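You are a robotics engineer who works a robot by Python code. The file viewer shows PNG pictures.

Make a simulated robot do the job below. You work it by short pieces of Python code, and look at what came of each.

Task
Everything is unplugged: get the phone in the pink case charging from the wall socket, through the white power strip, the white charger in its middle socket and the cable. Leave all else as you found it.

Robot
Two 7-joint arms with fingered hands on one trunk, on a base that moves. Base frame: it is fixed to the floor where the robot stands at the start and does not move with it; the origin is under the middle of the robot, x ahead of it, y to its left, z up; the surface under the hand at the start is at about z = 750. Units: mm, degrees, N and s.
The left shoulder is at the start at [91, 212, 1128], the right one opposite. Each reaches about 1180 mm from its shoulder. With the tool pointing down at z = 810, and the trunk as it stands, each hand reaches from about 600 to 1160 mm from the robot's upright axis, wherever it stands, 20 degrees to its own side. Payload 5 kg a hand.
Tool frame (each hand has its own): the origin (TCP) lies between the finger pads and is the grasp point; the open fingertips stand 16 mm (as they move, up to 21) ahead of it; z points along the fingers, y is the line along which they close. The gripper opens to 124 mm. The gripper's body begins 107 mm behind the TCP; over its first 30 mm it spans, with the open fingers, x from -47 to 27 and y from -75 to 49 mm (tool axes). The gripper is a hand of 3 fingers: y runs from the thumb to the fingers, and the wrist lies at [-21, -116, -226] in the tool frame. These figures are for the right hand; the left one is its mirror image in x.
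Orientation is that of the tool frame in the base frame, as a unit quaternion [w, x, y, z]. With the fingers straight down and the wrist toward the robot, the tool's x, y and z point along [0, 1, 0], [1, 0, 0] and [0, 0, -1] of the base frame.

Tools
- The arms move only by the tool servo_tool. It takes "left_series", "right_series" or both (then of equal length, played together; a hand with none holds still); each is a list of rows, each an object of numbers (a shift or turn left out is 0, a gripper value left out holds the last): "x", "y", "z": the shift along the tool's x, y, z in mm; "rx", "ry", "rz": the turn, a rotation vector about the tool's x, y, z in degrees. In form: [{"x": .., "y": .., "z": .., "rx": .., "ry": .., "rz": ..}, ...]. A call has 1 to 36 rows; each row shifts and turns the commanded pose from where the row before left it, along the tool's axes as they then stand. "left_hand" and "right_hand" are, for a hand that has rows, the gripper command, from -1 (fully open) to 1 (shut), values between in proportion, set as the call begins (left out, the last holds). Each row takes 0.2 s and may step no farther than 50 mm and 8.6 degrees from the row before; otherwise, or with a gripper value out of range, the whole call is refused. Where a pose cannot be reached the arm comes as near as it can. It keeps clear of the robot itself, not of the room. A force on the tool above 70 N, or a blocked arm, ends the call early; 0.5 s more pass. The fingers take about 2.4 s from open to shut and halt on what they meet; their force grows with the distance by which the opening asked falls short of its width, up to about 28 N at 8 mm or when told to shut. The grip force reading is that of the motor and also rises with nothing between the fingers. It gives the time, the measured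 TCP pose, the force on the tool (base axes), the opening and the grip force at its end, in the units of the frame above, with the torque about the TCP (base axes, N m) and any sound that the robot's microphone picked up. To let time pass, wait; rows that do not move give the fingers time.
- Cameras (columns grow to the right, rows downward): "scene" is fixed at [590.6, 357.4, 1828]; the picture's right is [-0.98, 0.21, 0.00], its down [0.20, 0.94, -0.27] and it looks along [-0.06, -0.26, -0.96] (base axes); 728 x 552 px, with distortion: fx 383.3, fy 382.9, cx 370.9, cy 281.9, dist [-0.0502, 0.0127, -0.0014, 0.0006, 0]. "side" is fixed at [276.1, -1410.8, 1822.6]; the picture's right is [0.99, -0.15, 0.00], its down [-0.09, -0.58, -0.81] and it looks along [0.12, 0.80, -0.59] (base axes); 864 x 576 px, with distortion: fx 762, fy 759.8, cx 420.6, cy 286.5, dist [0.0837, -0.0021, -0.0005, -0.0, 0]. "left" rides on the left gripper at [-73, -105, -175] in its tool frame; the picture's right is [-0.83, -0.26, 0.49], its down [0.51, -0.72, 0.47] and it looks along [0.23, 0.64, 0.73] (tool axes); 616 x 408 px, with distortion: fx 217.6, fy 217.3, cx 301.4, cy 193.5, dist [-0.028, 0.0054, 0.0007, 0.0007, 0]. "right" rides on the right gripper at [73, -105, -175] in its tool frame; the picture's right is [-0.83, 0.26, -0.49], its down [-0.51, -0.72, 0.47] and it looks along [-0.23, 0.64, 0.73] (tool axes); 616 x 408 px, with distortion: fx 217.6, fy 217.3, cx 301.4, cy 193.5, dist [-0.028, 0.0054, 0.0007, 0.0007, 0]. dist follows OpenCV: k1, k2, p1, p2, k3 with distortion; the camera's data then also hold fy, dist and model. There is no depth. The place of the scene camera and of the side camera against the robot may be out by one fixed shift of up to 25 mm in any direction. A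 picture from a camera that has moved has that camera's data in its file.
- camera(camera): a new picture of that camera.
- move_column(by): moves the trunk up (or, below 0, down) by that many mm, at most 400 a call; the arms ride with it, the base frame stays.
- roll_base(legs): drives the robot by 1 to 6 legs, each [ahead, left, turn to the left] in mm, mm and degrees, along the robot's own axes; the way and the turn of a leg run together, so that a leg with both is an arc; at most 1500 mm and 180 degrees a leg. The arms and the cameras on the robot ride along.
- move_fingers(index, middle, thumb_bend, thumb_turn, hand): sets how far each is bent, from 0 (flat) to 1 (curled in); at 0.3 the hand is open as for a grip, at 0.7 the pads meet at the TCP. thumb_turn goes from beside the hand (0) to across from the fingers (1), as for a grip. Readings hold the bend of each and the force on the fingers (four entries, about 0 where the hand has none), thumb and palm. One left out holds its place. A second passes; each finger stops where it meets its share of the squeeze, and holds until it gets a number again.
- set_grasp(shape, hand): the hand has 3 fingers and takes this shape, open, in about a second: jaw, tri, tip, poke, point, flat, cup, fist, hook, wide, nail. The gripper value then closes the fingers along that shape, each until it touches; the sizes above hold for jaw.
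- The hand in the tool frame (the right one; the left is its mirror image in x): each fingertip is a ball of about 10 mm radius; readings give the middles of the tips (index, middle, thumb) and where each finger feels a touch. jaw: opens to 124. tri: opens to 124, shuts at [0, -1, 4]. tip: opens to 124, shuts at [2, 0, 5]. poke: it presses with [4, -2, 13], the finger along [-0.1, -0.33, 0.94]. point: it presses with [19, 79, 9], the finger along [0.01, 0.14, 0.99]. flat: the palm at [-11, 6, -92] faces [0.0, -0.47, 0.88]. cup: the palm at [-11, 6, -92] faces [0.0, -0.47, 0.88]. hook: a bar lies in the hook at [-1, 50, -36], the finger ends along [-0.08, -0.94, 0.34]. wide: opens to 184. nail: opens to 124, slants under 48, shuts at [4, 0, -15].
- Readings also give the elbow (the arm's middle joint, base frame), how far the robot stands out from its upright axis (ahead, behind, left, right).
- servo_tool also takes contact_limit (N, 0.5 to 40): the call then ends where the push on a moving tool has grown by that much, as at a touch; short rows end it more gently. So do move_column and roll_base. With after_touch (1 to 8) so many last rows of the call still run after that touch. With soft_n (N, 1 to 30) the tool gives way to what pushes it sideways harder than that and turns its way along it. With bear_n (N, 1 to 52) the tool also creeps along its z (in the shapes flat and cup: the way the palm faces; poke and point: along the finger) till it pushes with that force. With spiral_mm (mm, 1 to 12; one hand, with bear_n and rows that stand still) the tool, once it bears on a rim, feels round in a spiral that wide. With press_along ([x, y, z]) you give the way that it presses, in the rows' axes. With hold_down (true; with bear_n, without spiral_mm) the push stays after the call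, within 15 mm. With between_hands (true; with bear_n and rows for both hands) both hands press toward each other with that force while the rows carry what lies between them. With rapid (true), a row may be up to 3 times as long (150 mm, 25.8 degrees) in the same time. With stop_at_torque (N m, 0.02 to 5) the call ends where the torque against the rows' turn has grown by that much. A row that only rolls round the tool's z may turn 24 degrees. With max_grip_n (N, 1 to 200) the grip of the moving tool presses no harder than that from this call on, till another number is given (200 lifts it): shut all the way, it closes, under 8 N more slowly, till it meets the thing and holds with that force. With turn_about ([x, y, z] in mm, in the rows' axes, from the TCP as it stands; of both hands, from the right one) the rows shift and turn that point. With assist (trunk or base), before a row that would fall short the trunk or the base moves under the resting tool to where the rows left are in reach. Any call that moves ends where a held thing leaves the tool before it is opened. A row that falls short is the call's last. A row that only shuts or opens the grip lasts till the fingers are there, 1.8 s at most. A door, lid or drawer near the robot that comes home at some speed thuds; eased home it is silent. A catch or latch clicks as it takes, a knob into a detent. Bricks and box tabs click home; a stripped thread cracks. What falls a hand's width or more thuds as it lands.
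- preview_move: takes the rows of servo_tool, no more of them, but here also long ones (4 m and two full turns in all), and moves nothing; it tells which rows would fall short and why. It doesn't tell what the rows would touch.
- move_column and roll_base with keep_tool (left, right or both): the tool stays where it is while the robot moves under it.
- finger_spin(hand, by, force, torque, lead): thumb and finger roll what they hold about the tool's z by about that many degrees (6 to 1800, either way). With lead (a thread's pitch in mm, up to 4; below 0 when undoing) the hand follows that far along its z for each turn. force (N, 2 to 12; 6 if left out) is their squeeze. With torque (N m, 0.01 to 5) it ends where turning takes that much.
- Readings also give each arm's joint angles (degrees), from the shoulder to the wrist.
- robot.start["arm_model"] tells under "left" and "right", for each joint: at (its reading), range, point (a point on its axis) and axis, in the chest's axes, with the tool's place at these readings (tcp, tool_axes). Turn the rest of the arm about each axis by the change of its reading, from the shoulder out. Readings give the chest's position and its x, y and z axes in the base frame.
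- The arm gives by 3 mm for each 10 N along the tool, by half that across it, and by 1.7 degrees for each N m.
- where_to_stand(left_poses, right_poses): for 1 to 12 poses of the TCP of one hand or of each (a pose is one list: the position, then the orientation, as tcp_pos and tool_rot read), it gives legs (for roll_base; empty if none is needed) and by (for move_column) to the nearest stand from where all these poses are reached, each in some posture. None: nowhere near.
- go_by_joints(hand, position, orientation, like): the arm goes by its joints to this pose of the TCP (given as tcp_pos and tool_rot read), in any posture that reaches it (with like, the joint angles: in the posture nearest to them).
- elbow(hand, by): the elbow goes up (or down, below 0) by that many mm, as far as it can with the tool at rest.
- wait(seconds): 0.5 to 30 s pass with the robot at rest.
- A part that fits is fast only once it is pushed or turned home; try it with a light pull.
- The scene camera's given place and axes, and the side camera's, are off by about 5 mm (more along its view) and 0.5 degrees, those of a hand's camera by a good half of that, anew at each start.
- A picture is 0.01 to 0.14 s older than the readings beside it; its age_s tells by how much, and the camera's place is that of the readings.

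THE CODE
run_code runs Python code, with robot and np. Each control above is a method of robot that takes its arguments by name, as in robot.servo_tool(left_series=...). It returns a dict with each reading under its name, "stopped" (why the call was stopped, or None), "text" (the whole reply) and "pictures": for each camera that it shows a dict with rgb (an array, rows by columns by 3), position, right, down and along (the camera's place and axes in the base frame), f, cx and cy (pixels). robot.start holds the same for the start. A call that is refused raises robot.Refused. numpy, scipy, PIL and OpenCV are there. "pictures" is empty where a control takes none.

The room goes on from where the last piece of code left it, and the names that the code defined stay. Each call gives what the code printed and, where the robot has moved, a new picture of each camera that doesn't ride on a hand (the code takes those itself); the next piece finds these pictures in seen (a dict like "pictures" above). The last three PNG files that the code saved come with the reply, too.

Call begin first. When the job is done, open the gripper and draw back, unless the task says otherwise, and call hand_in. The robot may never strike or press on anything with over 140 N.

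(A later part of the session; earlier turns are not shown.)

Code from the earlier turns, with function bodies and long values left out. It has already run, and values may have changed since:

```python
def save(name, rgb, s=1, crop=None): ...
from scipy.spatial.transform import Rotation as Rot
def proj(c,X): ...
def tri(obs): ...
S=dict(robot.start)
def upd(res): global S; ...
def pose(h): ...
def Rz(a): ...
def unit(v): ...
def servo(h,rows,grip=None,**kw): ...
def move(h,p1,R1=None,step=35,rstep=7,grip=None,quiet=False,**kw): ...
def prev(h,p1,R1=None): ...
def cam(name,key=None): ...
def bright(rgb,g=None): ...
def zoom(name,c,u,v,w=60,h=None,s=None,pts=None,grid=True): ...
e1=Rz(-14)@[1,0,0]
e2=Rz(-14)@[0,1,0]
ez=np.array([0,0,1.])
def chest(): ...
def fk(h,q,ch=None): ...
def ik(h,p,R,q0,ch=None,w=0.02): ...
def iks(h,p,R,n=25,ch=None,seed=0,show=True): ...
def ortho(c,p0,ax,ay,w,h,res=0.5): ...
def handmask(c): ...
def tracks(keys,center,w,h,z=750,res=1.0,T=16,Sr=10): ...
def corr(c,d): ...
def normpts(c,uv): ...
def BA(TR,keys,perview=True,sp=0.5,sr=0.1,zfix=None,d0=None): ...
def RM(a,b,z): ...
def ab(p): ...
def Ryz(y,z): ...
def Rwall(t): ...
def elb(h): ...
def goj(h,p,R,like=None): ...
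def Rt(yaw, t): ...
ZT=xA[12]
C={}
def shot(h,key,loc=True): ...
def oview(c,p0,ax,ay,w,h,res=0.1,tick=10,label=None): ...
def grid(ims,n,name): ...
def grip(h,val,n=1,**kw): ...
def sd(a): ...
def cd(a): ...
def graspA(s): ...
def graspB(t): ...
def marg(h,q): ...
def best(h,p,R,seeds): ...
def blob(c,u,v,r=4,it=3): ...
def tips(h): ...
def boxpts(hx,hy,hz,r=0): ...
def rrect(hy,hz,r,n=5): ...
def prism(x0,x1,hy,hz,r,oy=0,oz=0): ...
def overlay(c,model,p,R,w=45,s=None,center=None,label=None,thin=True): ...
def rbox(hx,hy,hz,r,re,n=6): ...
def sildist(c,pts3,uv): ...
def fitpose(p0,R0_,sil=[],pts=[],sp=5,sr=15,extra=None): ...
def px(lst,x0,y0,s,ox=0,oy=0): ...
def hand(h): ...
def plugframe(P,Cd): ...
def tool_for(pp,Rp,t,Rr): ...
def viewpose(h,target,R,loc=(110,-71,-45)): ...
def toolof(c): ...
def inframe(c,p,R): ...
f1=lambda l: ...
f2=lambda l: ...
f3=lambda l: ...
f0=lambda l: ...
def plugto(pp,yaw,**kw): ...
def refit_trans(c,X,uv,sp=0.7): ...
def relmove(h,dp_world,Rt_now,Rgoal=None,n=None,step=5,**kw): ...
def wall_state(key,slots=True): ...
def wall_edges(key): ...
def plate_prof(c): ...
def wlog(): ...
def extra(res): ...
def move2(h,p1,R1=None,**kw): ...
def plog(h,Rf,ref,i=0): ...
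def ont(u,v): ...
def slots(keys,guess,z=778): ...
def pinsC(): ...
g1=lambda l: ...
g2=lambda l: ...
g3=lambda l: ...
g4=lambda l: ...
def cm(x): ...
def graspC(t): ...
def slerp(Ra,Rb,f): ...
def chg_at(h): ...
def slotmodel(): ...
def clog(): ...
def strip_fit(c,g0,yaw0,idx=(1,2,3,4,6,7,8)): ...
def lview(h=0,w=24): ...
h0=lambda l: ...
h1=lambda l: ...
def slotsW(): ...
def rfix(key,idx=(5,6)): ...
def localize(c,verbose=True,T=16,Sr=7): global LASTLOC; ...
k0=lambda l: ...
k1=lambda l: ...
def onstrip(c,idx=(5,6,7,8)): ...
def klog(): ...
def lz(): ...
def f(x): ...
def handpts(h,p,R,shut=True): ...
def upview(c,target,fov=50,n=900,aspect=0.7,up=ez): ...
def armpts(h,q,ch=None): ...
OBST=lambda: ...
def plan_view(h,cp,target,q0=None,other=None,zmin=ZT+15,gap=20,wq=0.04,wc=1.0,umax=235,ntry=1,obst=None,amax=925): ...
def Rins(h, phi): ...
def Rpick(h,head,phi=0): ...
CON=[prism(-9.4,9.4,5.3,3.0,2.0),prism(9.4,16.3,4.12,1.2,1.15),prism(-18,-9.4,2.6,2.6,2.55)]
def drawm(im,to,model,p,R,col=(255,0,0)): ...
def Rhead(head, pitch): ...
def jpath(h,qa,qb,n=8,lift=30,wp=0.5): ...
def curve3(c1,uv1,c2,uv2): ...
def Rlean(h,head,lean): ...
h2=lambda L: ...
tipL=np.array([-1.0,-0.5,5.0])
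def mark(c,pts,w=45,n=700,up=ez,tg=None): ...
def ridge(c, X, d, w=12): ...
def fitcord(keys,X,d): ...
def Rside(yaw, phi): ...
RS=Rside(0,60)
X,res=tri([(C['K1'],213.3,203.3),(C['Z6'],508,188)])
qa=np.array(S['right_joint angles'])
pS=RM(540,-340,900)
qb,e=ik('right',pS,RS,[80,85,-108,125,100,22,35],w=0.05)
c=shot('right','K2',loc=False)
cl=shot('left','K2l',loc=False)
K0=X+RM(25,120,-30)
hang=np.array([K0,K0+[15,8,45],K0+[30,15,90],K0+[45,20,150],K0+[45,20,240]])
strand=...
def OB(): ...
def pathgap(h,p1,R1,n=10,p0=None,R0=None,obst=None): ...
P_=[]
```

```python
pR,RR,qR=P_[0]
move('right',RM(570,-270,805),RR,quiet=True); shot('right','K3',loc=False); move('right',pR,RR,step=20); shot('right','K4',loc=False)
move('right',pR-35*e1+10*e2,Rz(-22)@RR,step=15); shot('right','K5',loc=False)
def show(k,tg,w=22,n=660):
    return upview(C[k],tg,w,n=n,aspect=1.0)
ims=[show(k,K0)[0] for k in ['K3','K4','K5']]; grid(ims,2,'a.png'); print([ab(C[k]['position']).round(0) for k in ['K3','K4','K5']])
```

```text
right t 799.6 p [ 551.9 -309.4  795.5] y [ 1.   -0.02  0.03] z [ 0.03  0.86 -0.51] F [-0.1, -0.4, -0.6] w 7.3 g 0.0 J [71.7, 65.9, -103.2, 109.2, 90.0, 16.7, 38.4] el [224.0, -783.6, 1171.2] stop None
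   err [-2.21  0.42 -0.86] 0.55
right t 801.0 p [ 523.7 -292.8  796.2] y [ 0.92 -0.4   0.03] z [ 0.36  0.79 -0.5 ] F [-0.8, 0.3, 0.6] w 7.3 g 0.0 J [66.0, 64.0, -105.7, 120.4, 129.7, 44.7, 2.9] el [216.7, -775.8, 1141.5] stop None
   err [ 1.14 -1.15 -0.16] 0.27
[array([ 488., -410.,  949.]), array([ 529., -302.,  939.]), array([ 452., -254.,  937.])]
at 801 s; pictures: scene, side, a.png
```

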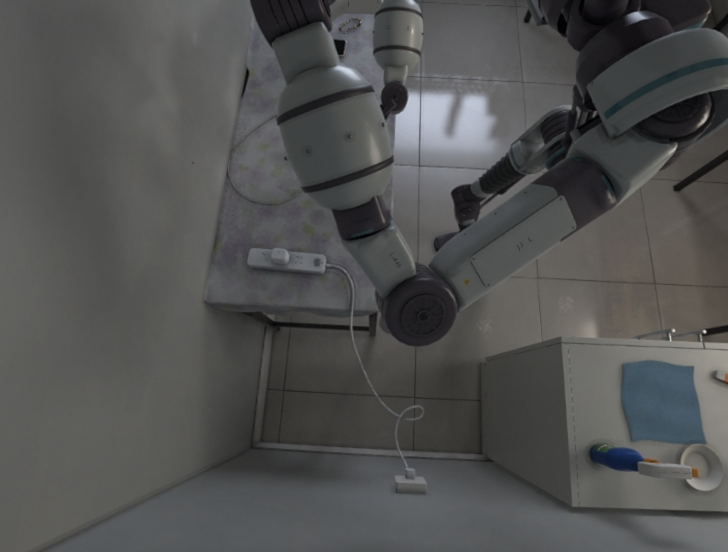

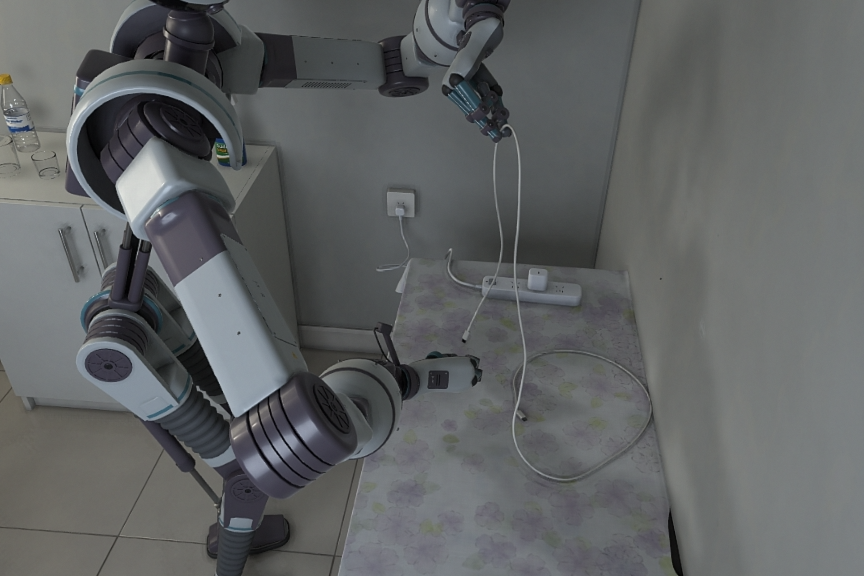

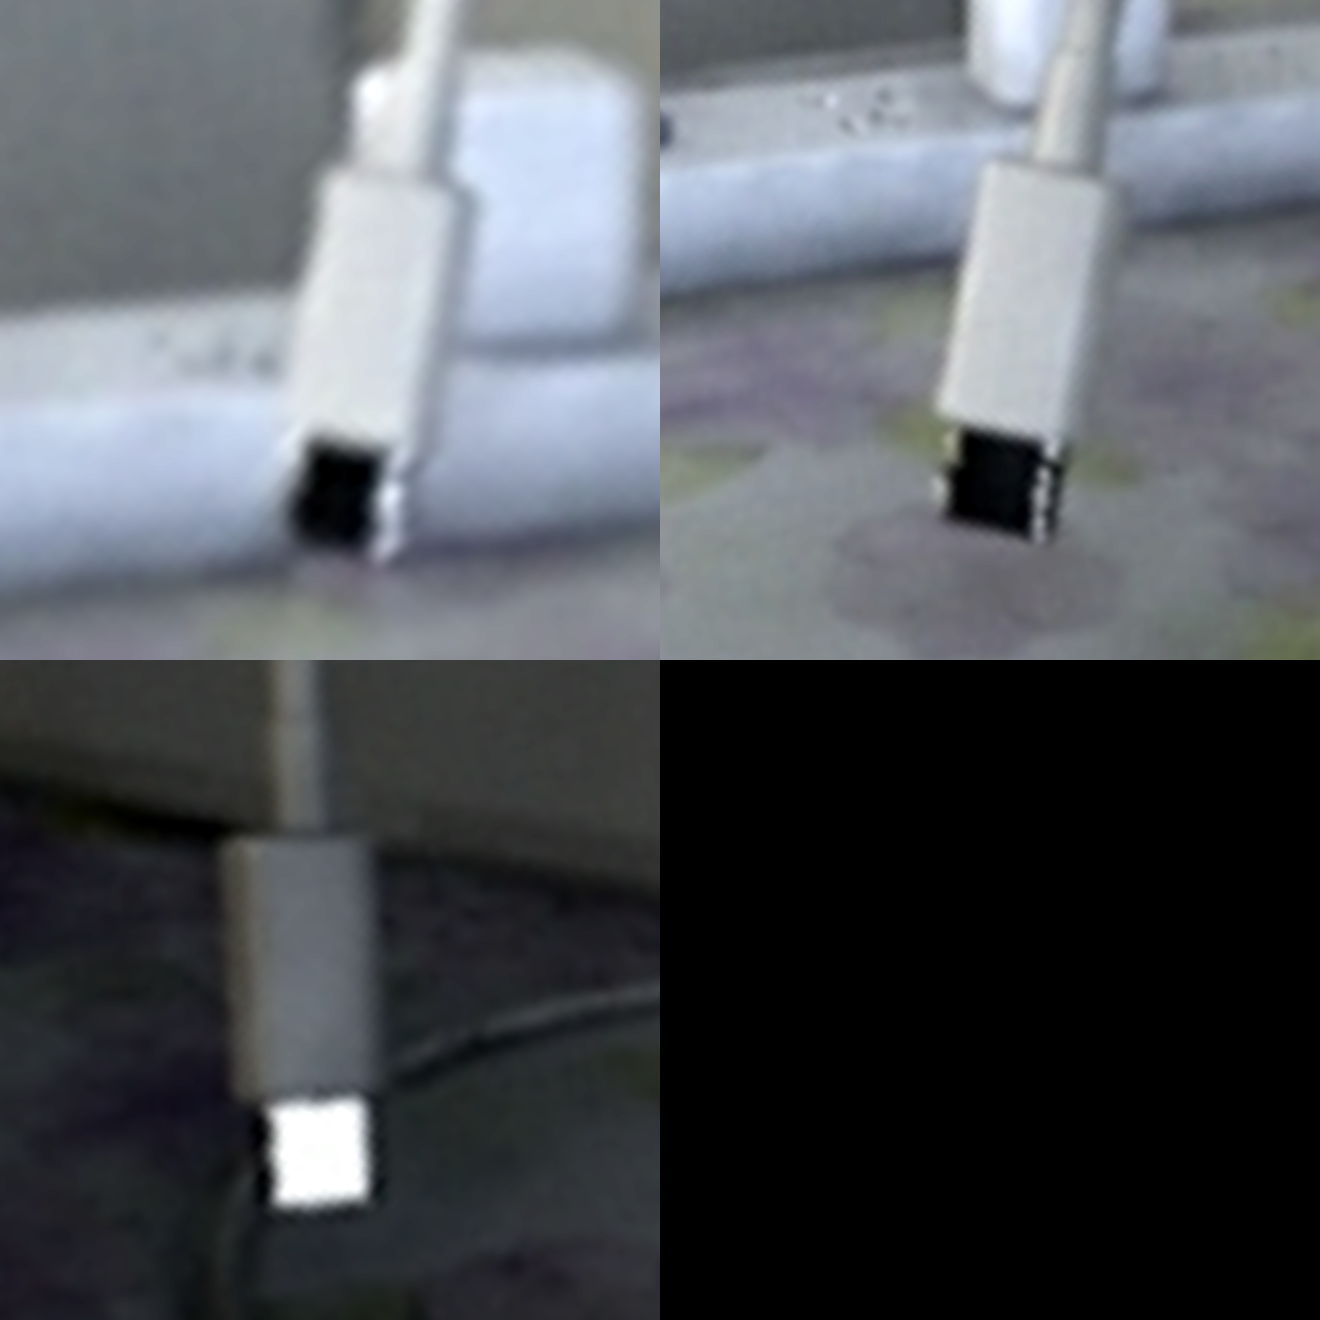

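```python
CB=np.vstack(CON[0]); CM=np.vstack(CON[1])
def Rcon_of(u,n):
    u=unit(u); n=unit(n-np.dot(n,u)*u); return np.stack([u,np.cross(n,u),n],1)
az=cd(226)*e1+sd(226)*e2
Rk0=Rcon_of(-ez*cd(24)+az*sd(24),az)
b4=show('K4',K0)[2]; b5=show('K5',K0)[2]
sil=[(C['K4'],CB,b4([(322,172),(300,290),(280,405),(462,195),(443,310),(420,420),(380,166)])),(C['K4'],CM,b4([(280,490),(320,527),(370,540),(403,490)])),
     (C['K5'],CB,b5([(222,190),(230,310),(238,425),(371,190),(377,310),(383,425),(300,175)])),(C['K5'],CM,b5([(255,480),(377,490),(320,547)]))]
pts=[(C['K4'],(9.4,0,3),b4([(342,425)])),(C['K5'],(9.4,0,3),b5([(321,436)])),(C['K4'],(-9.4,0,3),b4([(385,172)])),(C['K5'],(-9.4,0,3),b5([(309,180)])),
     (C['K4'],(16.3,0,1.2),b4([(332,528)])),(C['K5'],(16.3,0,1.2),b5([(323,545)]))]
pK,RK=fitpose(K0,Rk0,sil,pts,sp=8,sr=30)
print(ab(pK)); print(np.round(np.c_[e1,e2,ez].T@RK,2))
ims=[]
for k in ['K3','K4','K5']:
    im,to,_=show(k,K0); ims.append(drawm(im,to,CON,pK,RK))
grid(ims,2,'a.png')
```

```text
fit d [-2.04  0.39 -7.57] rot [-3.74  3.75 -2.65] sd [0.35 0.24 0.22 5.57 2.06 0.71] rms 1.14
[ 587.26 -178.3   877.83]
[[-0.28  0.75 -0.6 ]
 [-0.22 -0.66 -0.72]
 [-0.94 -0.07  0.34]]
at 801 s; pictures: a.png
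```

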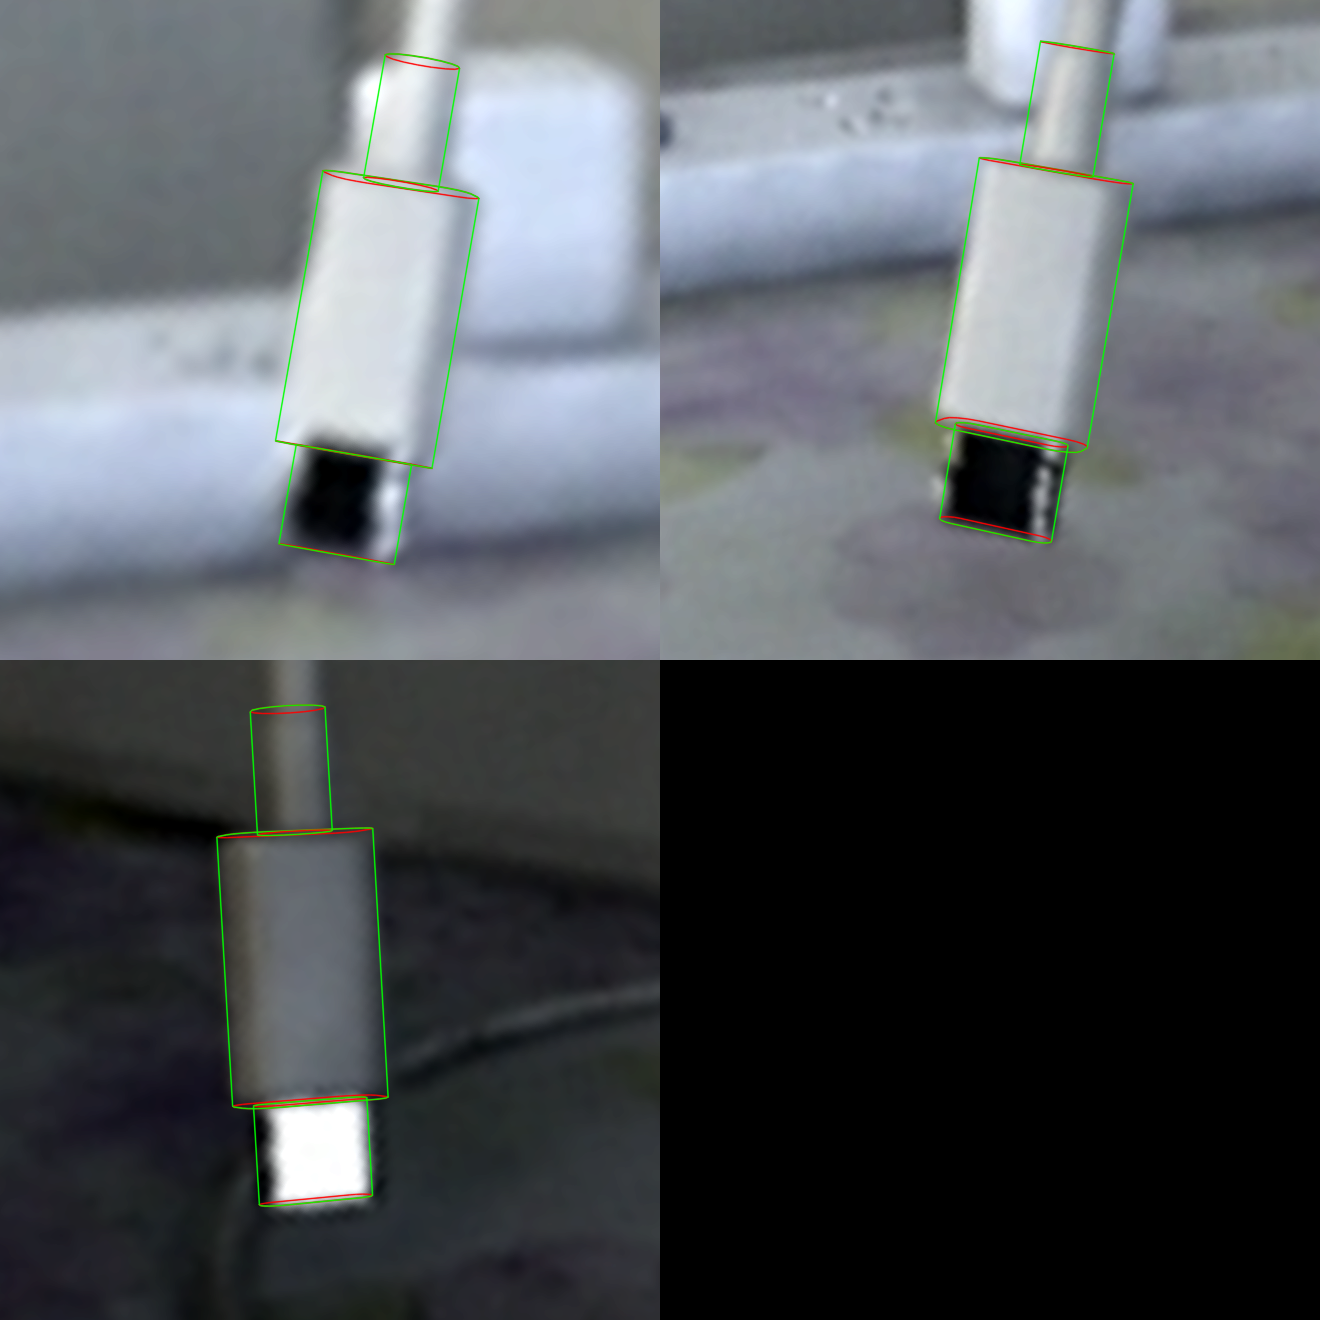

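```python
p,R=pose('left'); Rn=Rz(-45)@R; pn=p+RM(5,25,0)
print(best('left',pn,Rn,[S['left_joint angles']]))
move('left',pn,Rn,step=5,rstep=3); elb('left'); upd(robot.wait(seconds=3))
pc=p+R@tipL; pK1=pn+Rn@tipL+Rz(-45)@(pK-pc); RK1=Rz(-45)@RK; print(ab(pK1))
c=shot('right','K6',loc=False); save('b.png',bright(c['rgb']),2); print(proj(c,pK1))
```

```text
(np.float64(7.378415819508589), array([  92.56,   12.41,  -45.11,   86.62,  126.42, -107.62, -114.68]))
left t 804.7 p [ 581.1 -274.2 1289.8] y [-0.99  0.15  0.  ] z [-0.11 -0.7  -0.71] F [0.5, 1.0, -0.4] w 0.0 g 9.1 J [94.1, 14.1, -48.0, 86.9, 128.3, -105.8, -116.1] el [508.0, 153.5, 1214.3] stop None
   err [-0.2   0.65 -1.1 ] 0.22
   elbow room [ 455.78  271.84 1214.3 ]
[ 584.21 -118.26  877.83]
[214.86 183.01]
at 808 s; pictures: scene, side, b.png
```

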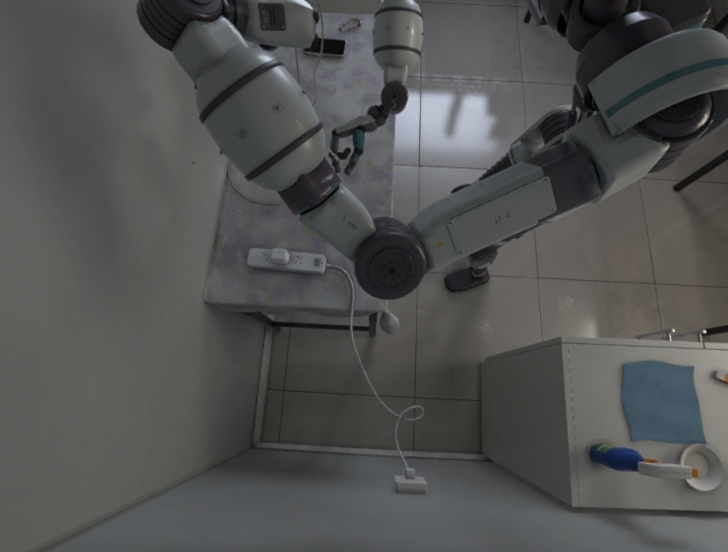

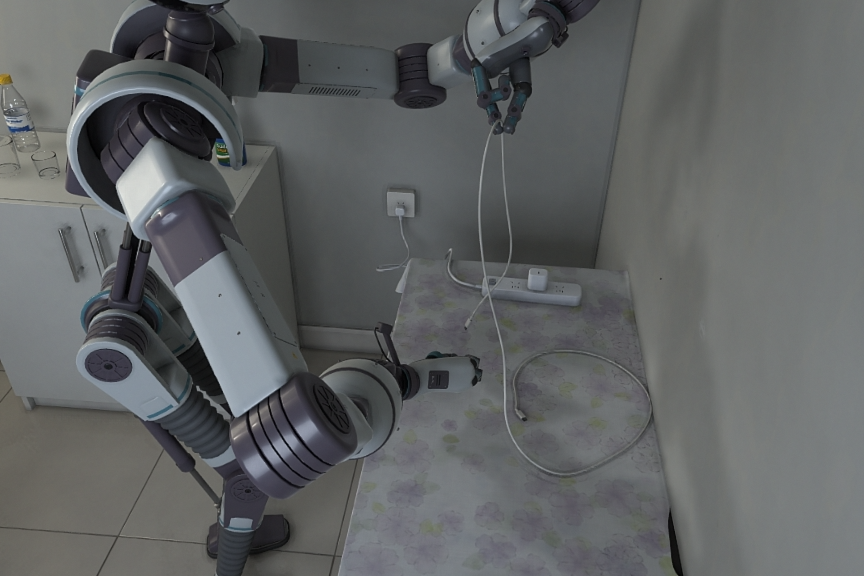

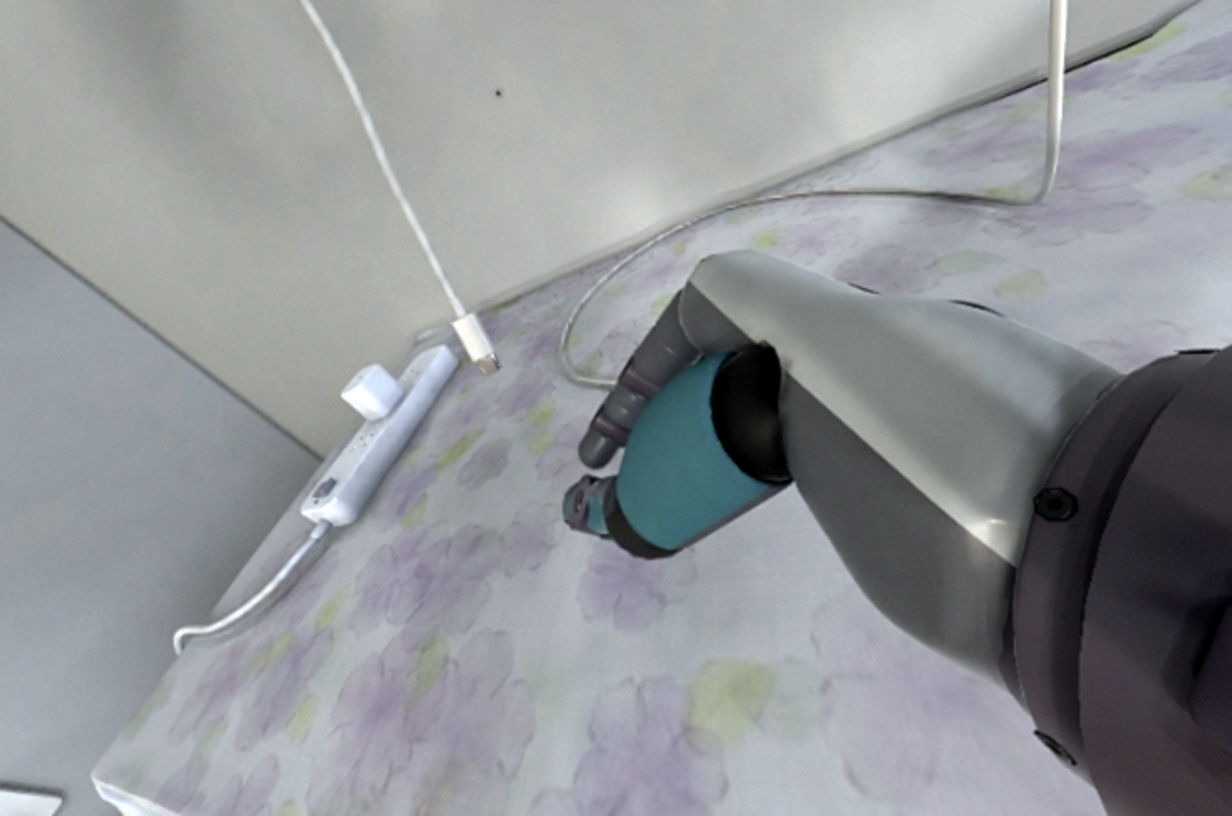

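```python
p,R=pose('right'); move('right',p+25*e2+40*e1,Rz(22)@R,step=15); shot('right','K7',loc=False)
move('right',p+45*e2-10*e1,Rz(-14)@R,step=15); shot('right','K8',loc=False)
K1,res=tri([(C['K6'],236.5,168.5),(seen['side'],468,322)]); print(ab(K1),res)
ims=[show(k,K1,w=28)[0] for k in ['K6','K7','K8']]; grid(ims,2,'a.png'); print([ab(C[k]['position']).round(0) for k in ['K6','K7','K8']])
```

```text
right t 809.0 p [ 569.6 -276.4  794.5] y [ 1.   -0.02  0.03] z [ 0.03  0.87 -0.5 ] F [-0.7, 0.5, 0.5] w 7.3 g 0.1 J [69.8, 62.6, -99.5, 108.5, 99.1, 15.3, 29.4] el [238.6, -769.1, 1152.6] stop None
   err [ 0.74  1.72 -2.2 ] 0.05
right t 810.6 p [ 525.  -247.5  797.3] y [ 0.8  -0.61  0.02] z [ 0.53  0.68 -0.5 ] F [0.0, 0.3, -0.5] w 7.3 g 0.1 J [63.1, 54.9, -104.7, 123.9, 140.3, 67.2, -3.8] el [254.6, -729.6, 1089.5] stop None
   err [-0.18 -0.88  0.6 ] 0.37
[ 592.07 -134.19  884.47] [7.87 7.87]
[array([ 453., -255.,  939.]), array([ 539., -268.,  939.]), array([ 424., -178.,  941.])]
at 811 s; pictures: scene, side, a.png
```

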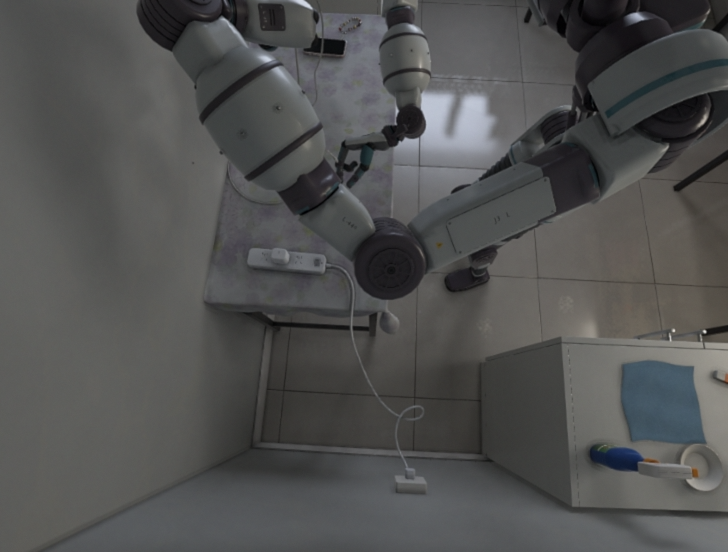

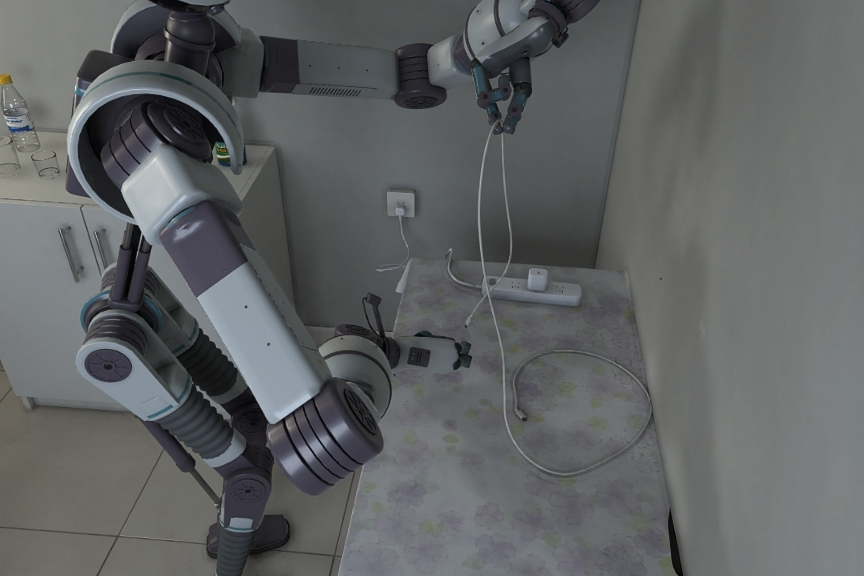

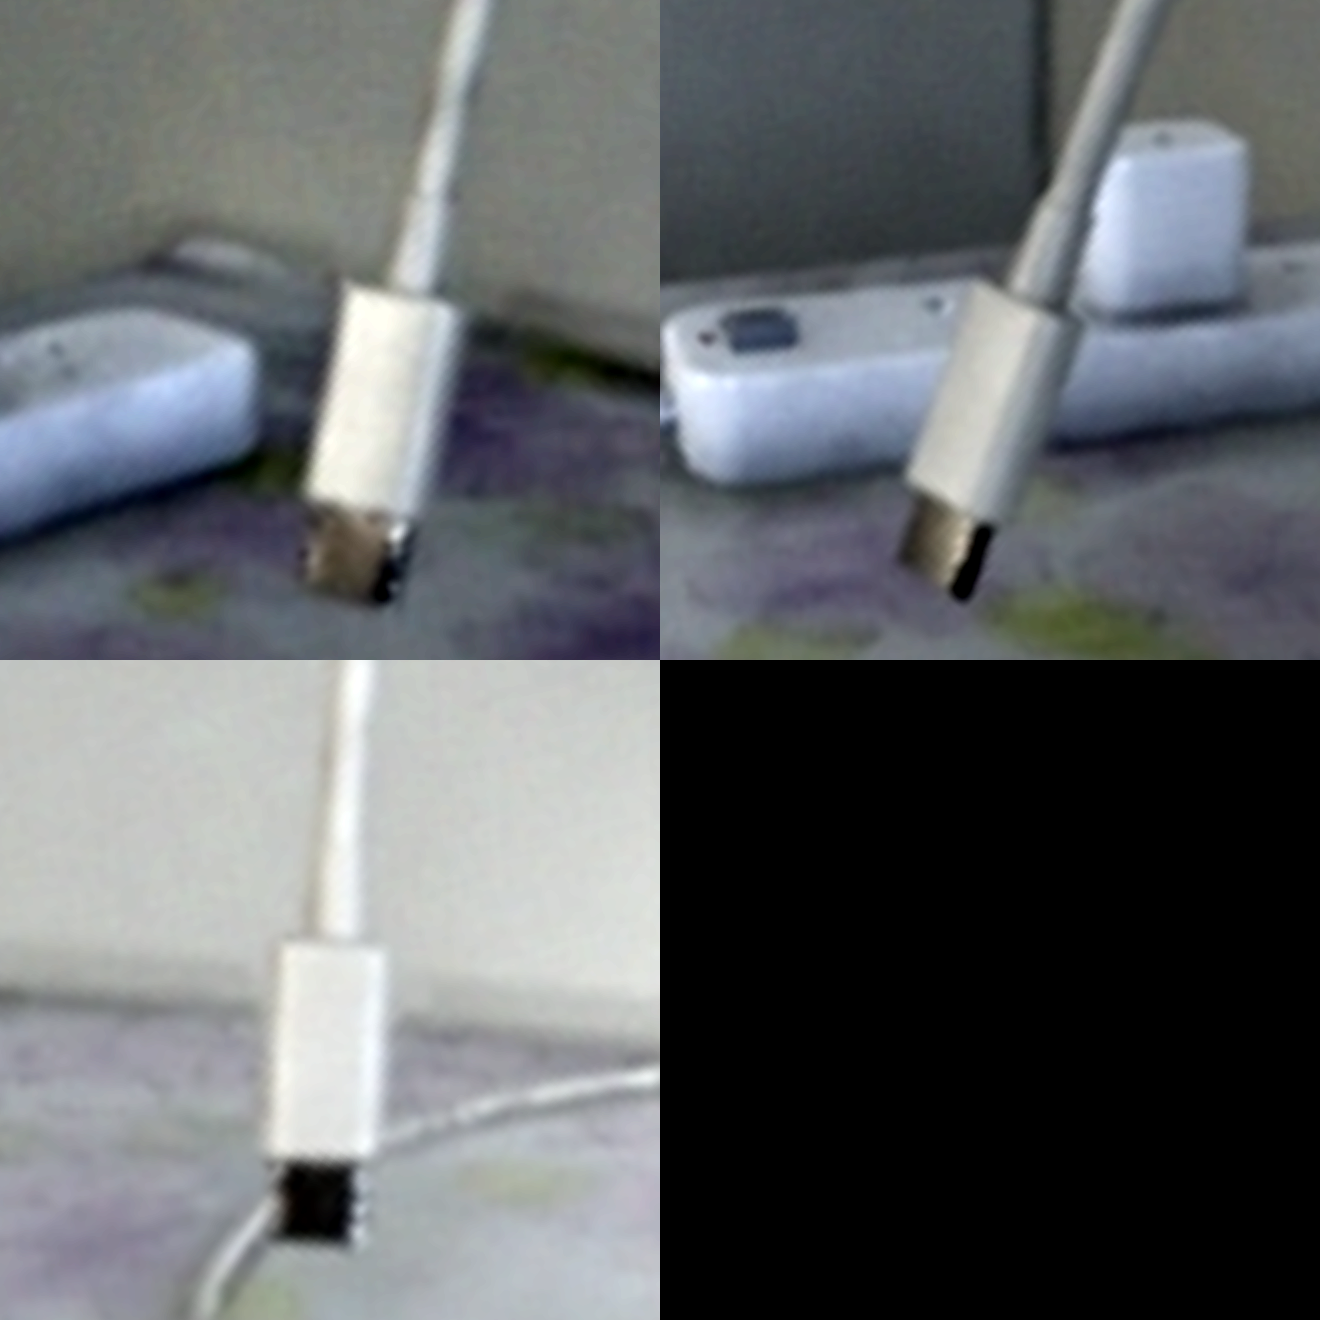

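```python
b6,b7,b8=[show(k,K1,w=28)[2] for k in ['K6','K7','K8']]
az=cd(200)*e1+sd(200)*e2; Rk0=Rcon_of(-ez*cd(24)+az*sd(24),az)
sil=[(C['K7'],CB,b7([(312,292),(280,385),(247,480),(422,325),(392,415),(358,510)])),(C['K7'],CM,b7([(238,545),(325,555),(298,601),(265,580)])),
     (C['K8'],CB,b8([(273,290),(268,390),(263,490),(388,290),(384,390),(380,490),(330,281)])),(C['K8'],CM,b8([(272,540),(368,540),(318,587)])),
     (C['K6'],CB,b6([(342,292),(323,390),(304,490),(463,320),(443,415),(423,505)]))]
pts=[(C['K7'],(9.4,0,3),b7([(285,500)])),(C['K8'],(9.4,0,3),b8([(324,498)])),(C['K7'],(-9.4,0,3),b7([(352,301)])),(C['K8'],(-9.4,0,3),b8([(334,284)])),
     (C['K7'],(16.3,0,1.2),b7([(263,575)])),(C['K8'],(16.3,0,1.2),b8([(318,585)])),(C['K6'],(9.4,0,3),b6([(350,503)])),(C['K6'],(-9.4,0,3),b6([(390,297)]))]
pK,RK=fitpose(K1,Rk0,sil,pts,sp=15,sr=30)
print(ab(pK)); print(np.round(np.c_[e1,e2,ez].T@RK,2))
ims=[]
for k in ['K6','K7','K8']:
    im,to,_=show(k,K1,w=28); ims.append(drawm(im,to,CON,pK,RK))
grid(ims,2,'a.png')
phi=55
RCt0=Rcon_of(np.array([-sd(phi),0,cd(phi)]),np.array([0,-1.,0]))   # connector axes in the right tool
tCt0=np.array([2.0,-1.0,4.5])+3.6*RCt0[:,0]
pG,RG=tool_for(pK,RK,tCt0,RCt0); print(ab(pG)); print(np.round(np.c_[e1,e2,ez].T@RG,2)); print(best('right',pG,RG,[S['right_joint angles']]))
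P,r=handpts('right',pG,RG); print(np.array([ab(x) for x in P]).round(0))
```

```text
fit d [ 5.7   0.13 -3.57] rot [-11.6    1.24  -5.18] sd [0.25 0.2  0.18 4.02 1.69 0.95] rms 3.69
[ 593.   -133.99  877.82]
[[-0.4   0.47 -0.78]
 [-0.05 -0.87 -0.5 ]
 [-0.91 -0.16  0.37]]
[ 597.89 -137.46  880.82]
[[ 0.06  0.78 -0.62]
 [ 0.54  0.5   0.68]
 [ 0.84 -0.37 -0.39]]
(np.float64(19.01726141468984), array([  89.37,   63.97, -106.64,  107.43,  144.98,  -23.34,    3.94]))
[[ 598. -137.  881.]
 [ 640. -139.  888.]
 [ 639. -152.  868.]
 [ 589. -175.  906.]
 [ 668. -170.  891.]
 [ 606. -208.  925.]
 [ 659. -211.  912.]
 [ 655. -240.  931.]
 [ 650. -300.  963.]
 [ 645. -360.  995.]
 [ 628. -270. 1050.]
 [ 632. -292. 1030.]]
at 811 s; pictures: a.png
```

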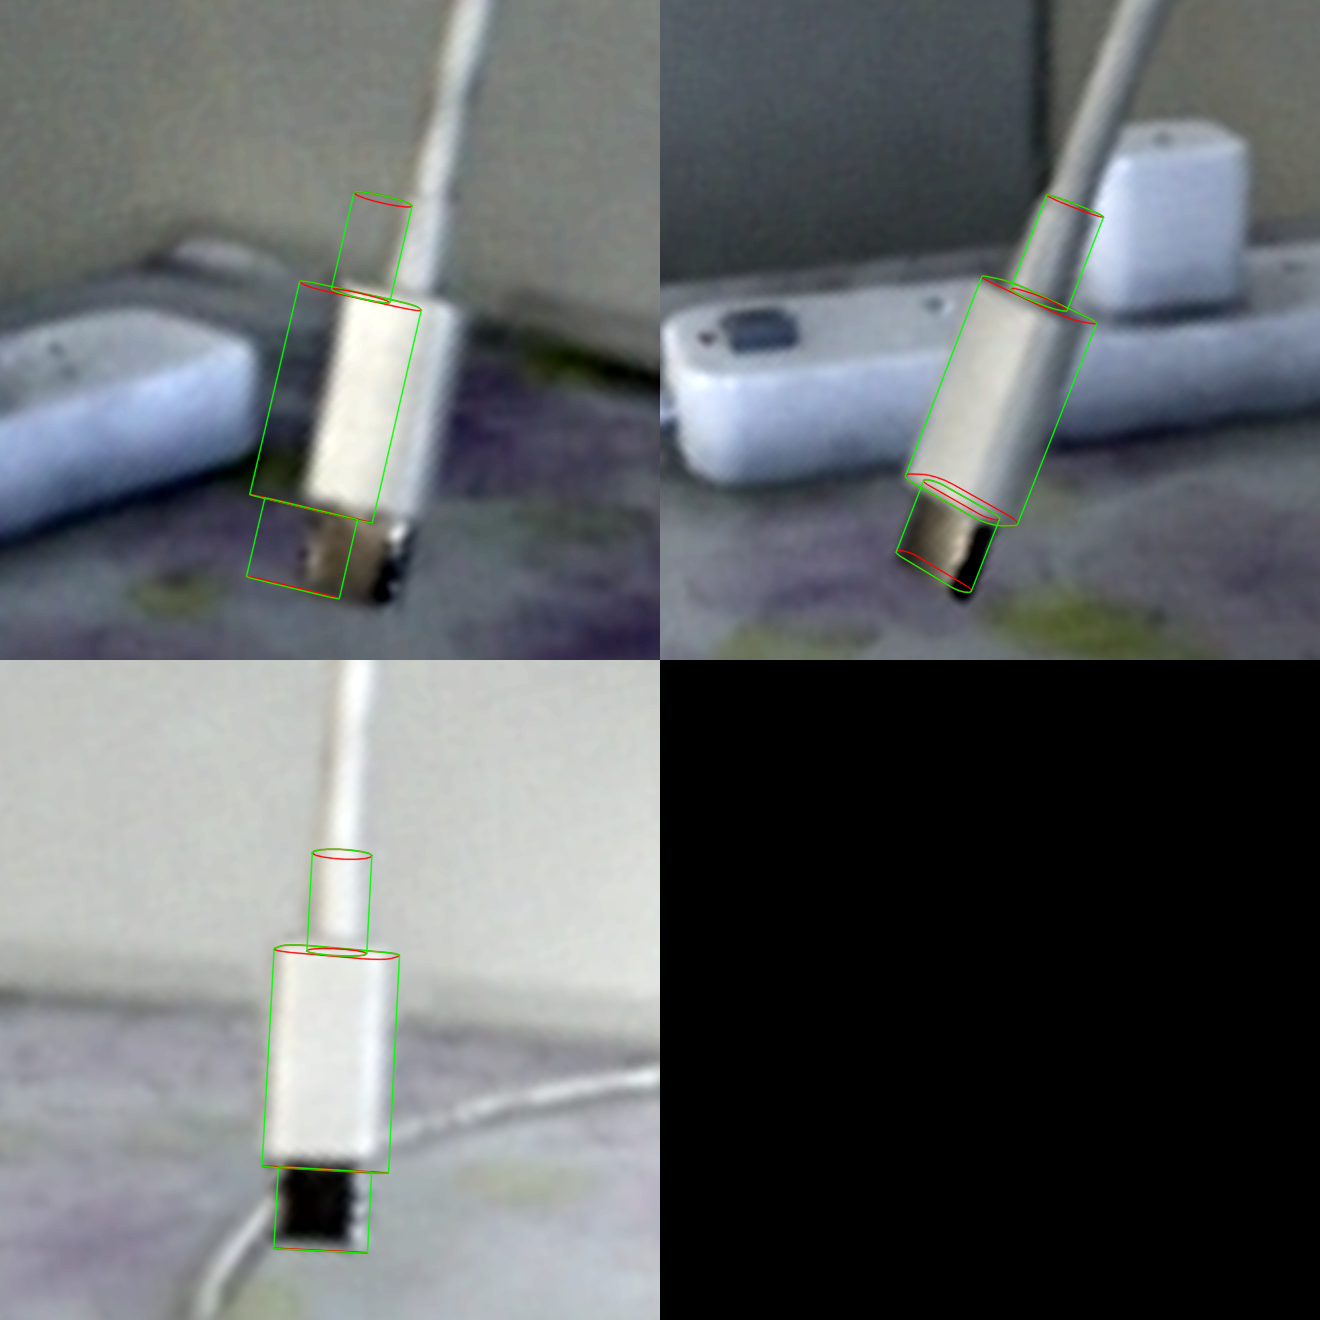

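```python
out=[]
for i in range(8):
    upd(robot.wait(seconds=0.5)); c=shot('right','tmp',loc=False); u,v=proj(C['K8'],pK+12.8*RK[:,0]); out.append(blob(c,u-0.5,v,r=6))
print(np.round(out,2).tolist())
```

```text
[[279.75, 163.44], [279.0, 163.72], [278.49, 163.89], [278.22, 164.2], [277.94, 164.38], [277.64, 164.51], [277.54, 164.49], [277.41, 164.68]]
at 815 s; pictures: scene, side
```

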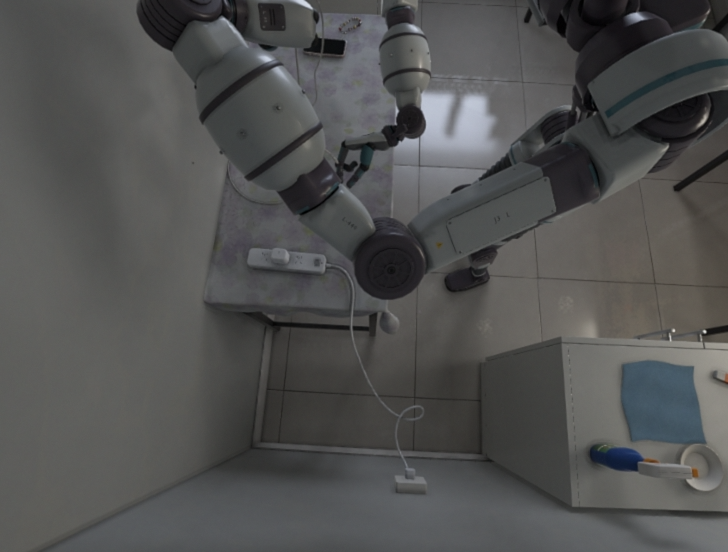

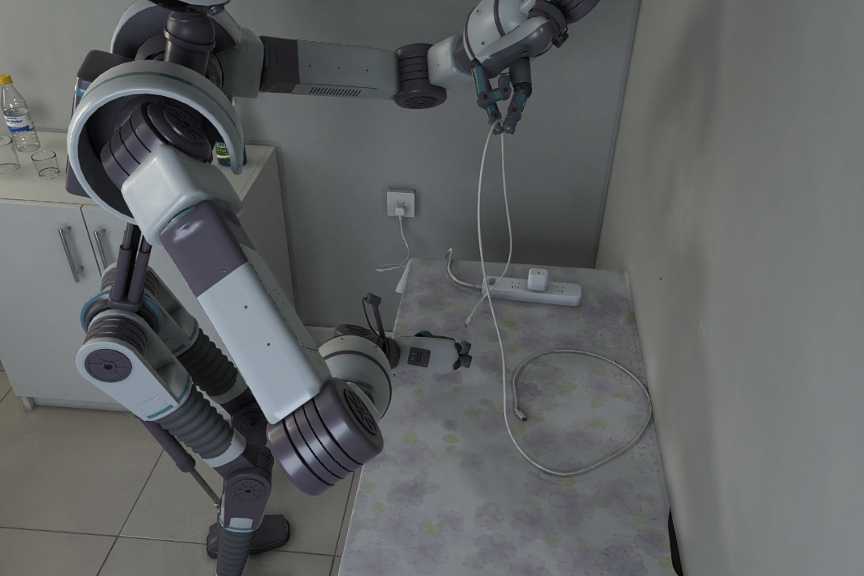

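```python
upd(robot.wait(seconds=6)); shot('right','K8',loc=False)
p,R=pose('right'); move('right',p-15*e2+50*e1,Rz(36)@R,step=15); shot('right','K7',loc=False)
K1=pK.copy()
ims=[show(k,K1,w=28)[0] for k in ['K7','K8']]; grid(ims,2,'a.png'); print([ab(C[k]['position']).round(0) for k in ['K7','K8']]); save('b.png',bright(C['K7']['rgb']),2)
```

```text
right t 822.5 p [ 569.3 -273.9  797.7] y [ 1.   -0.02  0.03] z [ 0.03  0.86 -0.5 ] F [-0.2, -0.5, -0.1] w 7.3 g 0.0 J [69.1, 62.8, -98.2, 109.1, 101.5, 14.4, 26.9] el [233.0, -770.6, 1150.7] stop None
   err [-0.79  0.35  0.4 ] 0.33
[array([ 538., -266.,  942.]), array([ 424., -178.,  941.])]
at 822 s; pictures: scene, side, a.png, b.png
```

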